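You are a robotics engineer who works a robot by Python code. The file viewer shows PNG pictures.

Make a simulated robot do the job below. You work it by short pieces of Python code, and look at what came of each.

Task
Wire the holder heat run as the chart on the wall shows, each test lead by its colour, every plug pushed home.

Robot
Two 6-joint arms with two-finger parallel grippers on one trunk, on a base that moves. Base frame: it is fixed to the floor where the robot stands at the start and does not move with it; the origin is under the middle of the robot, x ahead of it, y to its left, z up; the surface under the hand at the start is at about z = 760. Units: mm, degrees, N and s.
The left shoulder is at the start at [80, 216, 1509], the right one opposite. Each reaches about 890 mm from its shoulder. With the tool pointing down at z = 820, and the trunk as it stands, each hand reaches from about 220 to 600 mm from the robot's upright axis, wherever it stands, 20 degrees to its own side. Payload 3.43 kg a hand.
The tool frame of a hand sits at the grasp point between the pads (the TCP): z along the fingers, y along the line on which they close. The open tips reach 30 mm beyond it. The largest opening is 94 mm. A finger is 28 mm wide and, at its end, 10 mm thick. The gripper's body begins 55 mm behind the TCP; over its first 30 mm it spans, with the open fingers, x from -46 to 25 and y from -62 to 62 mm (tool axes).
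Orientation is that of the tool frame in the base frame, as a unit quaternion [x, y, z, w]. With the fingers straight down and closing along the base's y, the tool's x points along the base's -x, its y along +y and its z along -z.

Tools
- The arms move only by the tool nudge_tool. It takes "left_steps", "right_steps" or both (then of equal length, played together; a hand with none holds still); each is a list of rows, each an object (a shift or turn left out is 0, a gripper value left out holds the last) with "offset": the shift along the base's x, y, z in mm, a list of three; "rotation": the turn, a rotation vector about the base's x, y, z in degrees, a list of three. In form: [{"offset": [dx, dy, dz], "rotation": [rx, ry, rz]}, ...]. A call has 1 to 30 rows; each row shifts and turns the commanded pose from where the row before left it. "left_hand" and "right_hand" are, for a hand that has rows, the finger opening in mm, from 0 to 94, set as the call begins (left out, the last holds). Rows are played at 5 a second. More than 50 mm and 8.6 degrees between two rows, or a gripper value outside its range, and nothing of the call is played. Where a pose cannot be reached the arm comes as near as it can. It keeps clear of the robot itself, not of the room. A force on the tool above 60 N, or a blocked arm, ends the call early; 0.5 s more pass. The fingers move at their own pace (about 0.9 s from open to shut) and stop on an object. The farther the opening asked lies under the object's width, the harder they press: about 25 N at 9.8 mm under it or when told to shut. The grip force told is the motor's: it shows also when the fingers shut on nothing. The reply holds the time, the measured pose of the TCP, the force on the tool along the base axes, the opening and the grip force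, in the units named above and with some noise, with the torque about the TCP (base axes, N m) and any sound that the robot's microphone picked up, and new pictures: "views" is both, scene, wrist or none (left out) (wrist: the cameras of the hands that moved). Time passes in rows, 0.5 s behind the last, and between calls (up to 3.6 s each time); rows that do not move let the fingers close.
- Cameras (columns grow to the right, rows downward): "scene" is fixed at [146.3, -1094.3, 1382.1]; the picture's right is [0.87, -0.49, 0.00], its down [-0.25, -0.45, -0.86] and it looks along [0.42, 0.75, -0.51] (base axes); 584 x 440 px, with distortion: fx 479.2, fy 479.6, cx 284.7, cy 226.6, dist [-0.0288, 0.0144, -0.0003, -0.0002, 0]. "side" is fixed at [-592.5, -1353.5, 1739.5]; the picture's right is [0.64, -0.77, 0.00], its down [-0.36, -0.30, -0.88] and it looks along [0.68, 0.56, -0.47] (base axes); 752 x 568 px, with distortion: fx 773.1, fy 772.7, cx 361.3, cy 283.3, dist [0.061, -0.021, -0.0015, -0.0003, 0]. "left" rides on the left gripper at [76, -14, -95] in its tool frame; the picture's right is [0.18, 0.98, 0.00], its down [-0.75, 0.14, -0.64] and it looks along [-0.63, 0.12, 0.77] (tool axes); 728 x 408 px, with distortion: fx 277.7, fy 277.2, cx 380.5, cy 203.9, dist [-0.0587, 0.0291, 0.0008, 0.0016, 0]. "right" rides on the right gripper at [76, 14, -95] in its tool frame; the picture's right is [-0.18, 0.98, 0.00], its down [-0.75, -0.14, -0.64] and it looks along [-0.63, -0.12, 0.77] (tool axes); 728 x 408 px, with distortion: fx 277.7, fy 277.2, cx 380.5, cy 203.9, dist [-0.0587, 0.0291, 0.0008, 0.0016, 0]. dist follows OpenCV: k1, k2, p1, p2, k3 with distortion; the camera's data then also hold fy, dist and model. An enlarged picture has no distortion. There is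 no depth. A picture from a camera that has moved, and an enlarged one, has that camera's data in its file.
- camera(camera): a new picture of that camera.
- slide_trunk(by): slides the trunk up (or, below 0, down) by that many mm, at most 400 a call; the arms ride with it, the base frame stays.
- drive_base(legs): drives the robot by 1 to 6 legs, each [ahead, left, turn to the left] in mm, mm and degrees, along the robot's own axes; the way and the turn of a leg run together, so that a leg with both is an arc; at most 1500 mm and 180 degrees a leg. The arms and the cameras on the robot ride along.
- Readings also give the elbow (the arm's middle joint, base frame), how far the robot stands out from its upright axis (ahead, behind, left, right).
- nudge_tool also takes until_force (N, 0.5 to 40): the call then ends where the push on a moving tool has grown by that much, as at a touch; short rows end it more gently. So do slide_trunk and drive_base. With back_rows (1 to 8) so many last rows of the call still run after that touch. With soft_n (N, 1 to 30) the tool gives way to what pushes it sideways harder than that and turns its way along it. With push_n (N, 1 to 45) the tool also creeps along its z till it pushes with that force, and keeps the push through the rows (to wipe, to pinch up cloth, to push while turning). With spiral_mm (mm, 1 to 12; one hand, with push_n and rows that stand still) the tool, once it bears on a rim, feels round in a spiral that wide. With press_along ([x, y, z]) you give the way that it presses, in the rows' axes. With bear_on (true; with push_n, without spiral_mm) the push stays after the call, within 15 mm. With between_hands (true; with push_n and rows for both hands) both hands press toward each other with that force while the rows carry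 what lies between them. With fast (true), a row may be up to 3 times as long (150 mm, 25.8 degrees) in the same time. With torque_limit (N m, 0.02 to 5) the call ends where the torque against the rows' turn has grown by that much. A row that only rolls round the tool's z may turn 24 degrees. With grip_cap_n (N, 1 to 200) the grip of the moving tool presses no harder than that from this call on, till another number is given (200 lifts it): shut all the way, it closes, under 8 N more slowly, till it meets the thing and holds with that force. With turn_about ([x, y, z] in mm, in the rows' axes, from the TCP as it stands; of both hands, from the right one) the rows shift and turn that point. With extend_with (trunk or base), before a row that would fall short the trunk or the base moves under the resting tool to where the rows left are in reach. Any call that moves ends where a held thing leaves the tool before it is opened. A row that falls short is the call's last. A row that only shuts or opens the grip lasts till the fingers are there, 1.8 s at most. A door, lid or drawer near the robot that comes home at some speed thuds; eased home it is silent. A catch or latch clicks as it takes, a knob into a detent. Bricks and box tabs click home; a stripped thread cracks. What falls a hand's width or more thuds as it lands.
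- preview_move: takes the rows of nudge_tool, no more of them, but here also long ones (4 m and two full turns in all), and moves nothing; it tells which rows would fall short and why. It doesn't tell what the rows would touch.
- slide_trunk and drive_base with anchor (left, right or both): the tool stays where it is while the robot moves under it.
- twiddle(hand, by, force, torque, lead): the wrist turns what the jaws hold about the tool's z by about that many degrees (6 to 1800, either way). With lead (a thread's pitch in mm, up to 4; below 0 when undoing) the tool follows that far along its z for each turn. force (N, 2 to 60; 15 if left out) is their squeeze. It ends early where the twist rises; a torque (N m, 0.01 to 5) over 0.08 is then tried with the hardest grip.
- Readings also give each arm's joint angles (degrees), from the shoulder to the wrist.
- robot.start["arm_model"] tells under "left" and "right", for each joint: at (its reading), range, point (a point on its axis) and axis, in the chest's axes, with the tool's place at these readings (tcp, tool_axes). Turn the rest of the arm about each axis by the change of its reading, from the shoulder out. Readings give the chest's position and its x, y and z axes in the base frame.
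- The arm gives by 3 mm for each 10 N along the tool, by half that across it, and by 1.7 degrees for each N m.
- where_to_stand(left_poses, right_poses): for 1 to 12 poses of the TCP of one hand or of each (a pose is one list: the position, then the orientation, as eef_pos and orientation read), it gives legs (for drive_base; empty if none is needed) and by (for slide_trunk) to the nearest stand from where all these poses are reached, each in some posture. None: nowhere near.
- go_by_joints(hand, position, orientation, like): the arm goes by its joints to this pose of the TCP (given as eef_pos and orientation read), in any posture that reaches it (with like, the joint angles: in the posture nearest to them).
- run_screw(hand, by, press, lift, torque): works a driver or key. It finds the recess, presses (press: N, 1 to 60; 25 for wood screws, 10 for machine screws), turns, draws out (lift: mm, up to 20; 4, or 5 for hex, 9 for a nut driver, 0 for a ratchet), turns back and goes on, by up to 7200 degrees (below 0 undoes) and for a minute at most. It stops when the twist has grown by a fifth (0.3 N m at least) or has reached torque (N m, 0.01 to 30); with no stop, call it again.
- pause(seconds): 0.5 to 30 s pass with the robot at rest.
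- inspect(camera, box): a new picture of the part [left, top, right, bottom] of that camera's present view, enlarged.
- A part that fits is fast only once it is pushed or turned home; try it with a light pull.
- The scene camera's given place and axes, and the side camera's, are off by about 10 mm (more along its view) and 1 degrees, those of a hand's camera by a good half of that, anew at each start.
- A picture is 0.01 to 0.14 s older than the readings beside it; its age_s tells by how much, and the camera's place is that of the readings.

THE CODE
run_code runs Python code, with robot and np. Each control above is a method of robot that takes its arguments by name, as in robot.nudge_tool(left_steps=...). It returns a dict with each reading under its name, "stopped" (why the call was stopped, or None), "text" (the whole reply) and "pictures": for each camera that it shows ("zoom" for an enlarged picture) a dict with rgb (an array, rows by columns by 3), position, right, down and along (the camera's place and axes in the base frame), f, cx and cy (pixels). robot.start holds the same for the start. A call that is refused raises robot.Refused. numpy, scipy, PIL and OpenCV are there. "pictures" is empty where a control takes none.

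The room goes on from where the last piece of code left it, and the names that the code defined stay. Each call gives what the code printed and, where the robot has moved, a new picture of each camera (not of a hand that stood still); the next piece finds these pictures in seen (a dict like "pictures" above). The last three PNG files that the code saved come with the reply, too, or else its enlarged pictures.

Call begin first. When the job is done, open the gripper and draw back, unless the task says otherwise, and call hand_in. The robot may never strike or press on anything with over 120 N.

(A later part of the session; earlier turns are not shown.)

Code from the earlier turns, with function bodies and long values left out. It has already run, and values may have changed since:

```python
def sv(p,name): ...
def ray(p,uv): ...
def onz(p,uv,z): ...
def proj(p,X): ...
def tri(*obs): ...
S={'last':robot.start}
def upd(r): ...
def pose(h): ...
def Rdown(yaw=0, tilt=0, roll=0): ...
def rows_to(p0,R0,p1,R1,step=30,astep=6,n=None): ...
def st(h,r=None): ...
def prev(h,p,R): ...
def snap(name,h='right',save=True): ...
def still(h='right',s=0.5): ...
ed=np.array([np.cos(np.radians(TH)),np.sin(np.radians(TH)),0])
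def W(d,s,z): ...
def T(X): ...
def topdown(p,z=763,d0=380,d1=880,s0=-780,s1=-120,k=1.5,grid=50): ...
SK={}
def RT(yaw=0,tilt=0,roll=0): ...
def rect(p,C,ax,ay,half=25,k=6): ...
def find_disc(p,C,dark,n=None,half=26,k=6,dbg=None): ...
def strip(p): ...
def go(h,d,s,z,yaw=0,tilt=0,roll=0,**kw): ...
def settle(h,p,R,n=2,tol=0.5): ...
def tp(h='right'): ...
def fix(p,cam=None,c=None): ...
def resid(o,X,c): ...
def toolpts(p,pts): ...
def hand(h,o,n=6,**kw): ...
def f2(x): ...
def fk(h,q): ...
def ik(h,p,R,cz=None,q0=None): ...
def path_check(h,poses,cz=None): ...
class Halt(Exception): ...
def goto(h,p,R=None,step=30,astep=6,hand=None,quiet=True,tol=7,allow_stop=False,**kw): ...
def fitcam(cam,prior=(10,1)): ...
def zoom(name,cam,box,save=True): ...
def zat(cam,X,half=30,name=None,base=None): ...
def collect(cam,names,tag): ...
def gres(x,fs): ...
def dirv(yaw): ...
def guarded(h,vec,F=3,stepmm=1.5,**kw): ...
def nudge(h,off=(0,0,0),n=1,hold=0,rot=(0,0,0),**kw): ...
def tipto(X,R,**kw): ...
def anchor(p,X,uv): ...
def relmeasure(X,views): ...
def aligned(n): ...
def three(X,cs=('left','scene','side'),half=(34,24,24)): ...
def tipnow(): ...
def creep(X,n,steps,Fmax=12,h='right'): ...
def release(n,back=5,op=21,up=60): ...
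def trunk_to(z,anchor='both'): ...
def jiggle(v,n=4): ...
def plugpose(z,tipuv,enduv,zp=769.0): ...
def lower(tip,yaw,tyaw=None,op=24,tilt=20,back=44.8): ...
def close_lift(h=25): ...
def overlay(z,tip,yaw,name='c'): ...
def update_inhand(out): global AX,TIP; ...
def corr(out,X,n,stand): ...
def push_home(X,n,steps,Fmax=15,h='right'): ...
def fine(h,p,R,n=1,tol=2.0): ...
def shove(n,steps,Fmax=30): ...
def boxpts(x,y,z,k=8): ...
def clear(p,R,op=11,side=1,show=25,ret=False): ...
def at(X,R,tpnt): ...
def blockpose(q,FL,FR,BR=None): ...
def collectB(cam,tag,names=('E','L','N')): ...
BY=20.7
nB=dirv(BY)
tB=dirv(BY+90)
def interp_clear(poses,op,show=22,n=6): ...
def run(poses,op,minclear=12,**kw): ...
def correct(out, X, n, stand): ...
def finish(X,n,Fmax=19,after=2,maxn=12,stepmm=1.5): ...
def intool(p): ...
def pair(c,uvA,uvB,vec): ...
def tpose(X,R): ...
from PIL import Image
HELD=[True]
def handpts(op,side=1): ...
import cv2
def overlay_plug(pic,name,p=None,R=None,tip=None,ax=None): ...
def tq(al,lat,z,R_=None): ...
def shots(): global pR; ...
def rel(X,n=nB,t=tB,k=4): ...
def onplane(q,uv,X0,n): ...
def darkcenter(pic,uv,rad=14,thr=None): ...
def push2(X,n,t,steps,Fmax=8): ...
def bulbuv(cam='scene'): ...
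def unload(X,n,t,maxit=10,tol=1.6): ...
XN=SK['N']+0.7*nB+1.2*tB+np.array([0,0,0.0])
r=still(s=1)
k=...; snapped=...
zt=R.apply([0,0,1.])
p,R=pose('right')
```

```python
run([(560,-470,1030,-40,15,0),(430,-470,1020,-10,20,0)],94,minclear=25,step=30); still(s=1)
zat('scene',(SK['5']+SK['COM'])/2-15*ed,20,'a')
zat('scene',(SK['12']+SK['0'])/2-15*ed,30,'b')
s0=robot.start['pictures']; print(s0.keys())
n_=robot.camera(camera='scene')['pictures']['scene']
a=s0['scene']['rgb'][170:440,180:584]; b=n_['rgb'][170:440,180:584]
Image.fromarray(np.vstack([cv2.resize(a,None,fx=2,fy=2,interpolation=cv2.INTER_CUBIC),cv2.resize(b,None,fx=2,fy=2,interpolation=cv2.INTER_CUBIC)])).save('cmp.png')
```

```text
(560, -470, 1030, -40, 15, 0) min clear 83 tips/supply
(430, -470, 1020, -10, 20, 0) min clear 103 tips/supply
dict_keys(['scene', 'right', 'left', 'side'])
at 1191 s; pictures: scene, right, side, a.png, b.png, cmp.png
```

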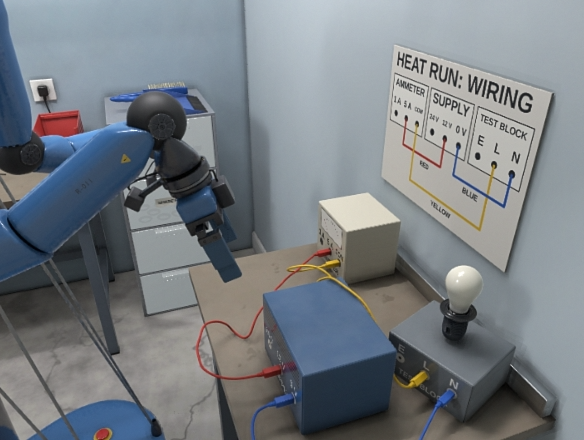

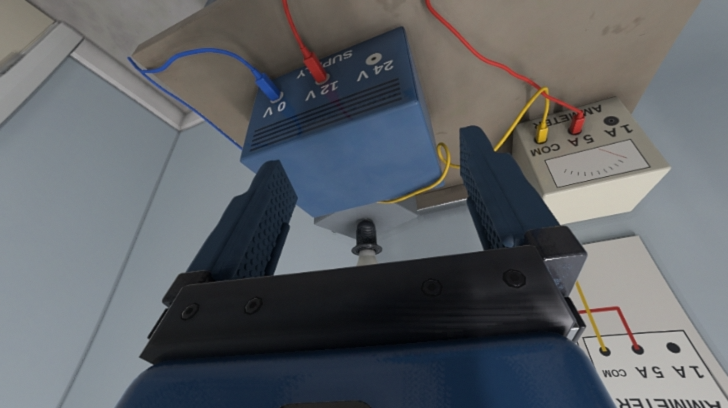

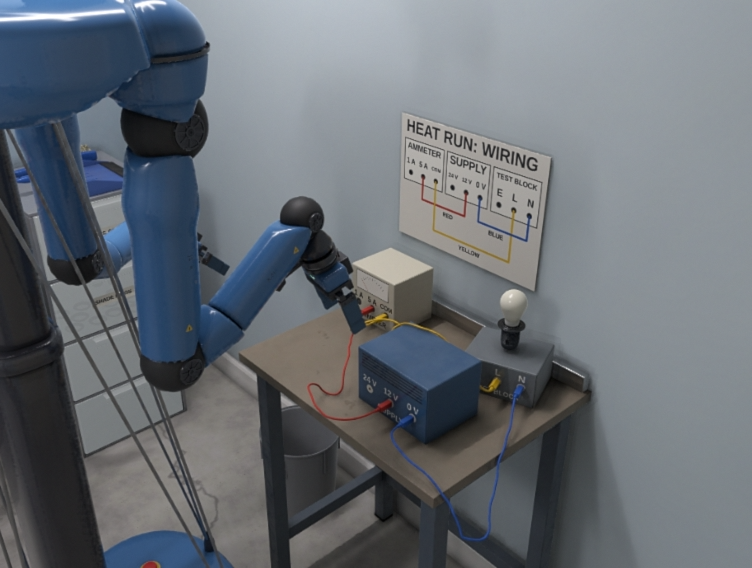

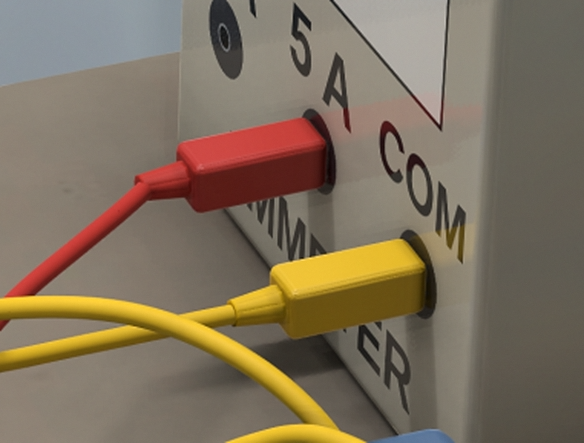

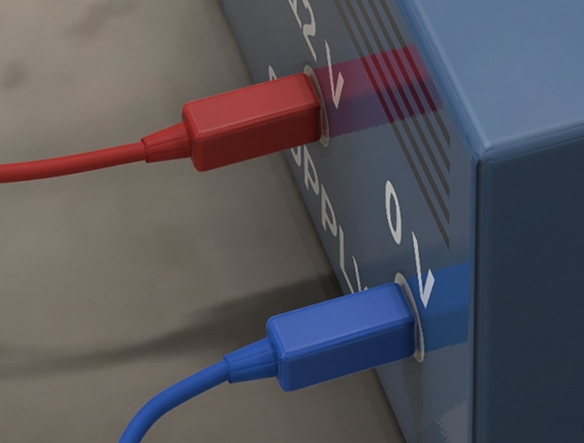

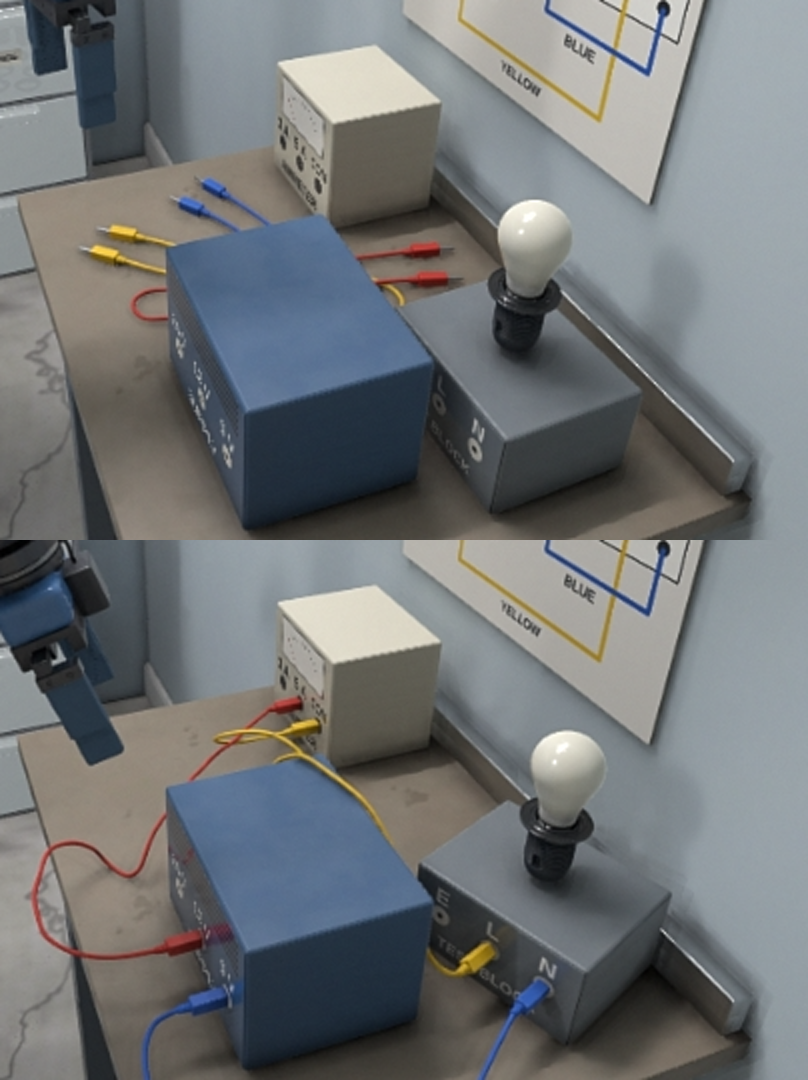

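```python
qs=fix(dict(n_),'scene')
def P843(uv): return T(onz(qs,((uv[0]+0.5)/2-0.5+180,(uv[1]+0.5)/2-0.5+170),843))
A0=[P843(u) for u in[(504,442),(641,391),(401,310)]]; A1=[P843(u) for u in[(571,448),(671,354),(419,325)]]
for A in (A0,A1):
    c=(A[1]+A[2])/2; e1=A[1]-A[0]; e2=A[2]-A[0]
    print('centre',c,'size %.0f x %.0f'%(np.linalg.norm(e1),np.linalg.norm(e2)),'yaw %.1f %.1f'%(np.degrees(np.arctan2(e1[1],e1[0])),np.degrees(np.arctan2(e2[1],e2[0]))-90))
print('shift',np.linalg.norm((A1[1]+A1[2]-A0[1]-A0[2])/2),[round(np.linalg.norm(a-b)) for a,b in zip(A0,A1)])
zoom('a','right',[400,60,620,220]); zoom('b','side',[330,290,500,400])
```

```text
centre [ 743.07 -609.06  843.  ] size 129 x 152 yaw 3.0 0.6
centre [ 770.96 -607.7   843.  ] size 146 x 157 yaw 21.0 14.4
shift 27.91769943630484 [48, 56, 22]
at 1191 s; pictures: a.png, b.png
```

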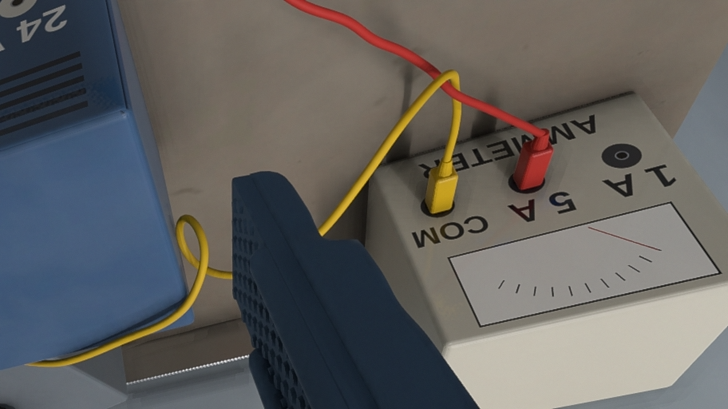

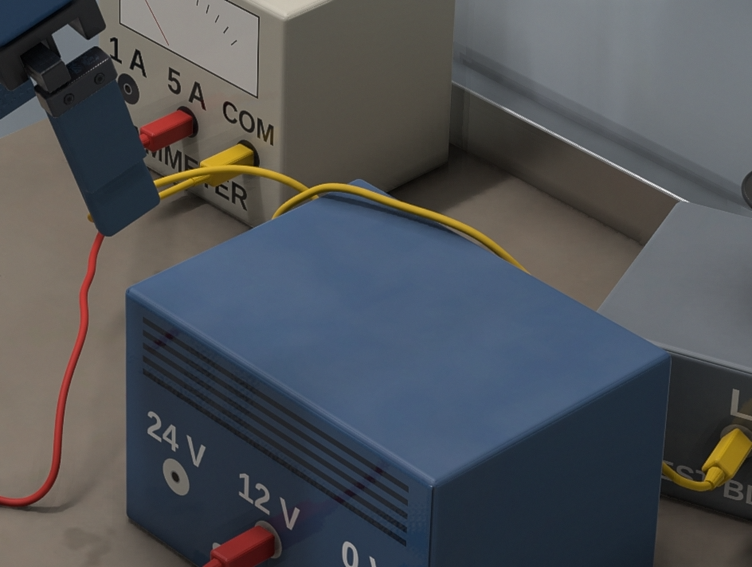

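```python
trunk_to(1490)
run([(340,-500,1020,0,15,0)],94,minclear=40,step=25)
go('left',400,150,920,5,35,0)
r=still(s=6); print([l for l in r['text'].split('\n') if 'heard' in l or 'stops' in l or 'opening' in l])
zoom('a','scene',[295,238,365,290]); zoom('b','scene',[245,350,325,420]); zoom('c','scene',[385,345,475,420])
```

```text
chest 1487.8
right T [ 431.08 -469.18 1019.7 ] F [-0.13 -0.43 -0.2 ] open 93.7 chest z 1487.8
left T [498.27 148.78 859.6 ] F [ 0.34  0.36 -0.1 ] open 94.0 chest z 1487.8
(340, -500, 1020, 0, 15, 0) min clear 119 tips/supply
Traceback (most recent call last):
  File "code161", line 4, in <module>
    go('left',400,150,920,5,35,0)
    ~~^^^^^^^^^^^^^^^^^^^^^^^^^^^
  File "code11", line 3, in go
    return goto(h,W(d,s,z),RT(yaw,tilt,roll),**kw)
  File "code18", line 35, in goto
    if 'every row is in reach' not in pv: raise Halt(pv)
                                          ^^^^^^^^^^^^^^
Halt: left hand would fall short: row 4 (row 4: the arm would meet the robot's body; short by 21.0 mm and 2.0 degrees; the last pose is in reach with the trunk moved by -150.0 mm; with extend_with the robot looks for a place from which the rows are in reach)
at 1194 s; pictures: scene, right, side
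```

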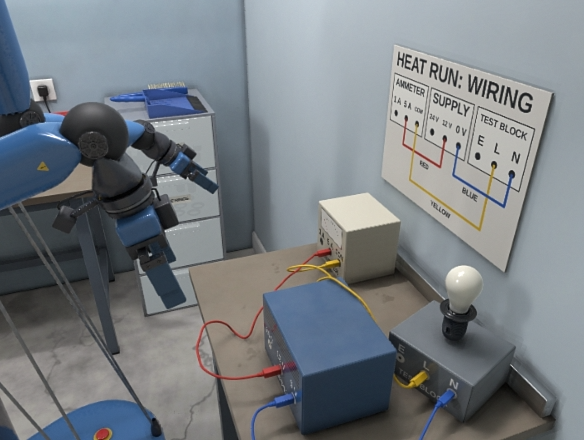

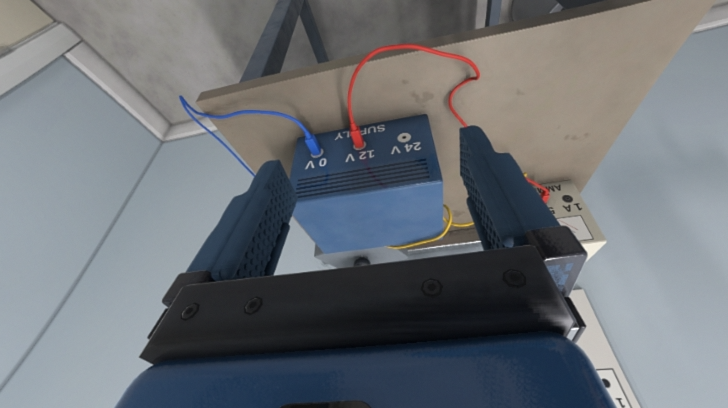

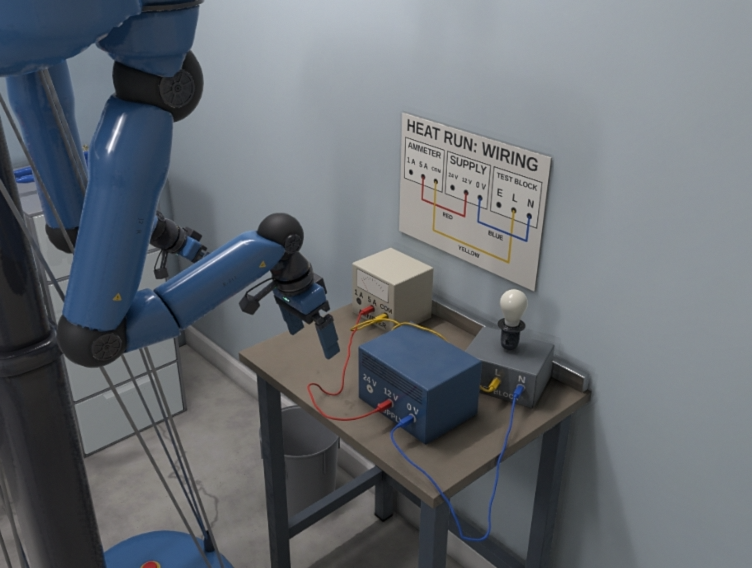

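```python
r=still(s=6); print([l for l in r['text'].split('\n') if 'heard' in l or 'stops' in l or 'opening' in l or 'mean' in l])
zoom('a','scene',[295,238,365,290]); zoom('b','scene',[245,350,325,420]); zoom('c','scene',[385,345,475,420])
```

```text
['left_mean force: [0.02, 0.12, 0.03]', 'left_opening: 94.0', 'right_mean force: [0.01, -0.01, -0.1]', 'right_opening: 93.7', 'stops so far: 1, the hardest at 65 N']
at 1200 s; pictures: scene, side, a.png, b.png, c.png
```

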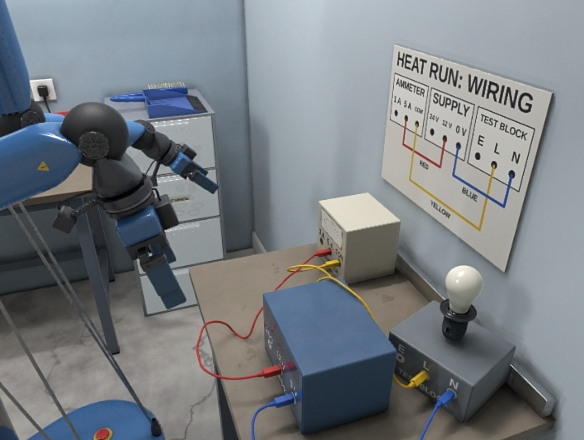

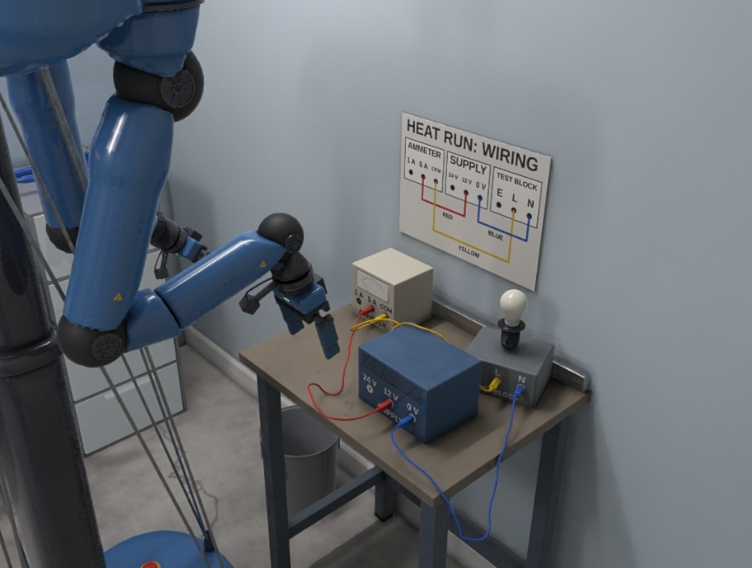

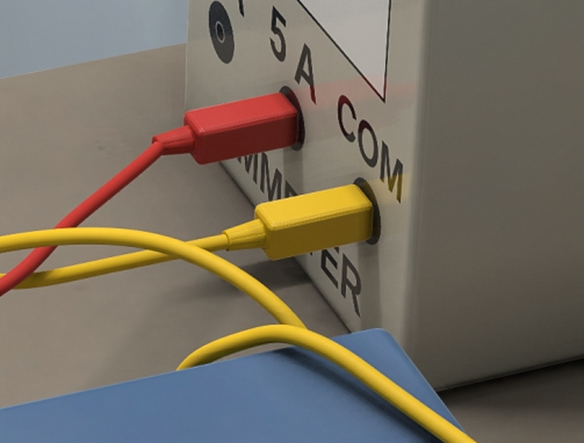

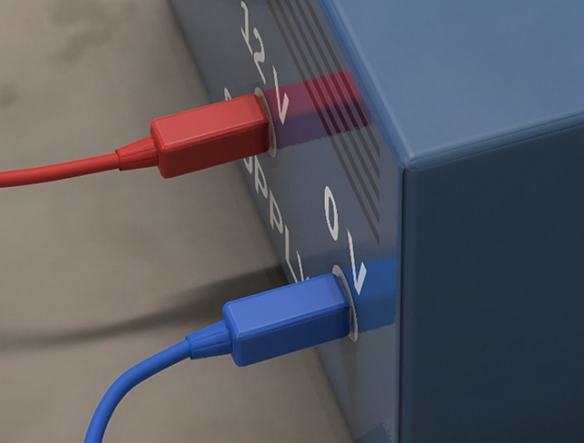

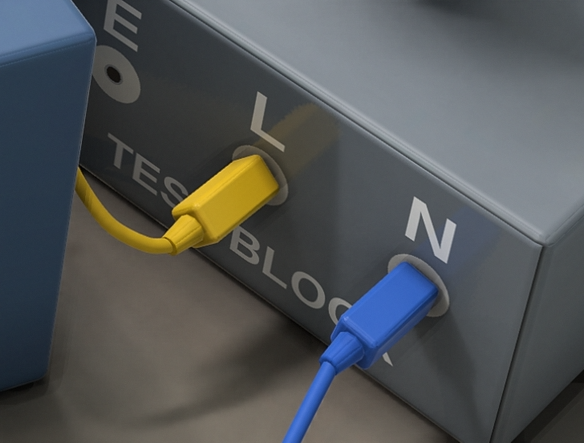

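Request:
hand_in()

```text
Handed in.
```

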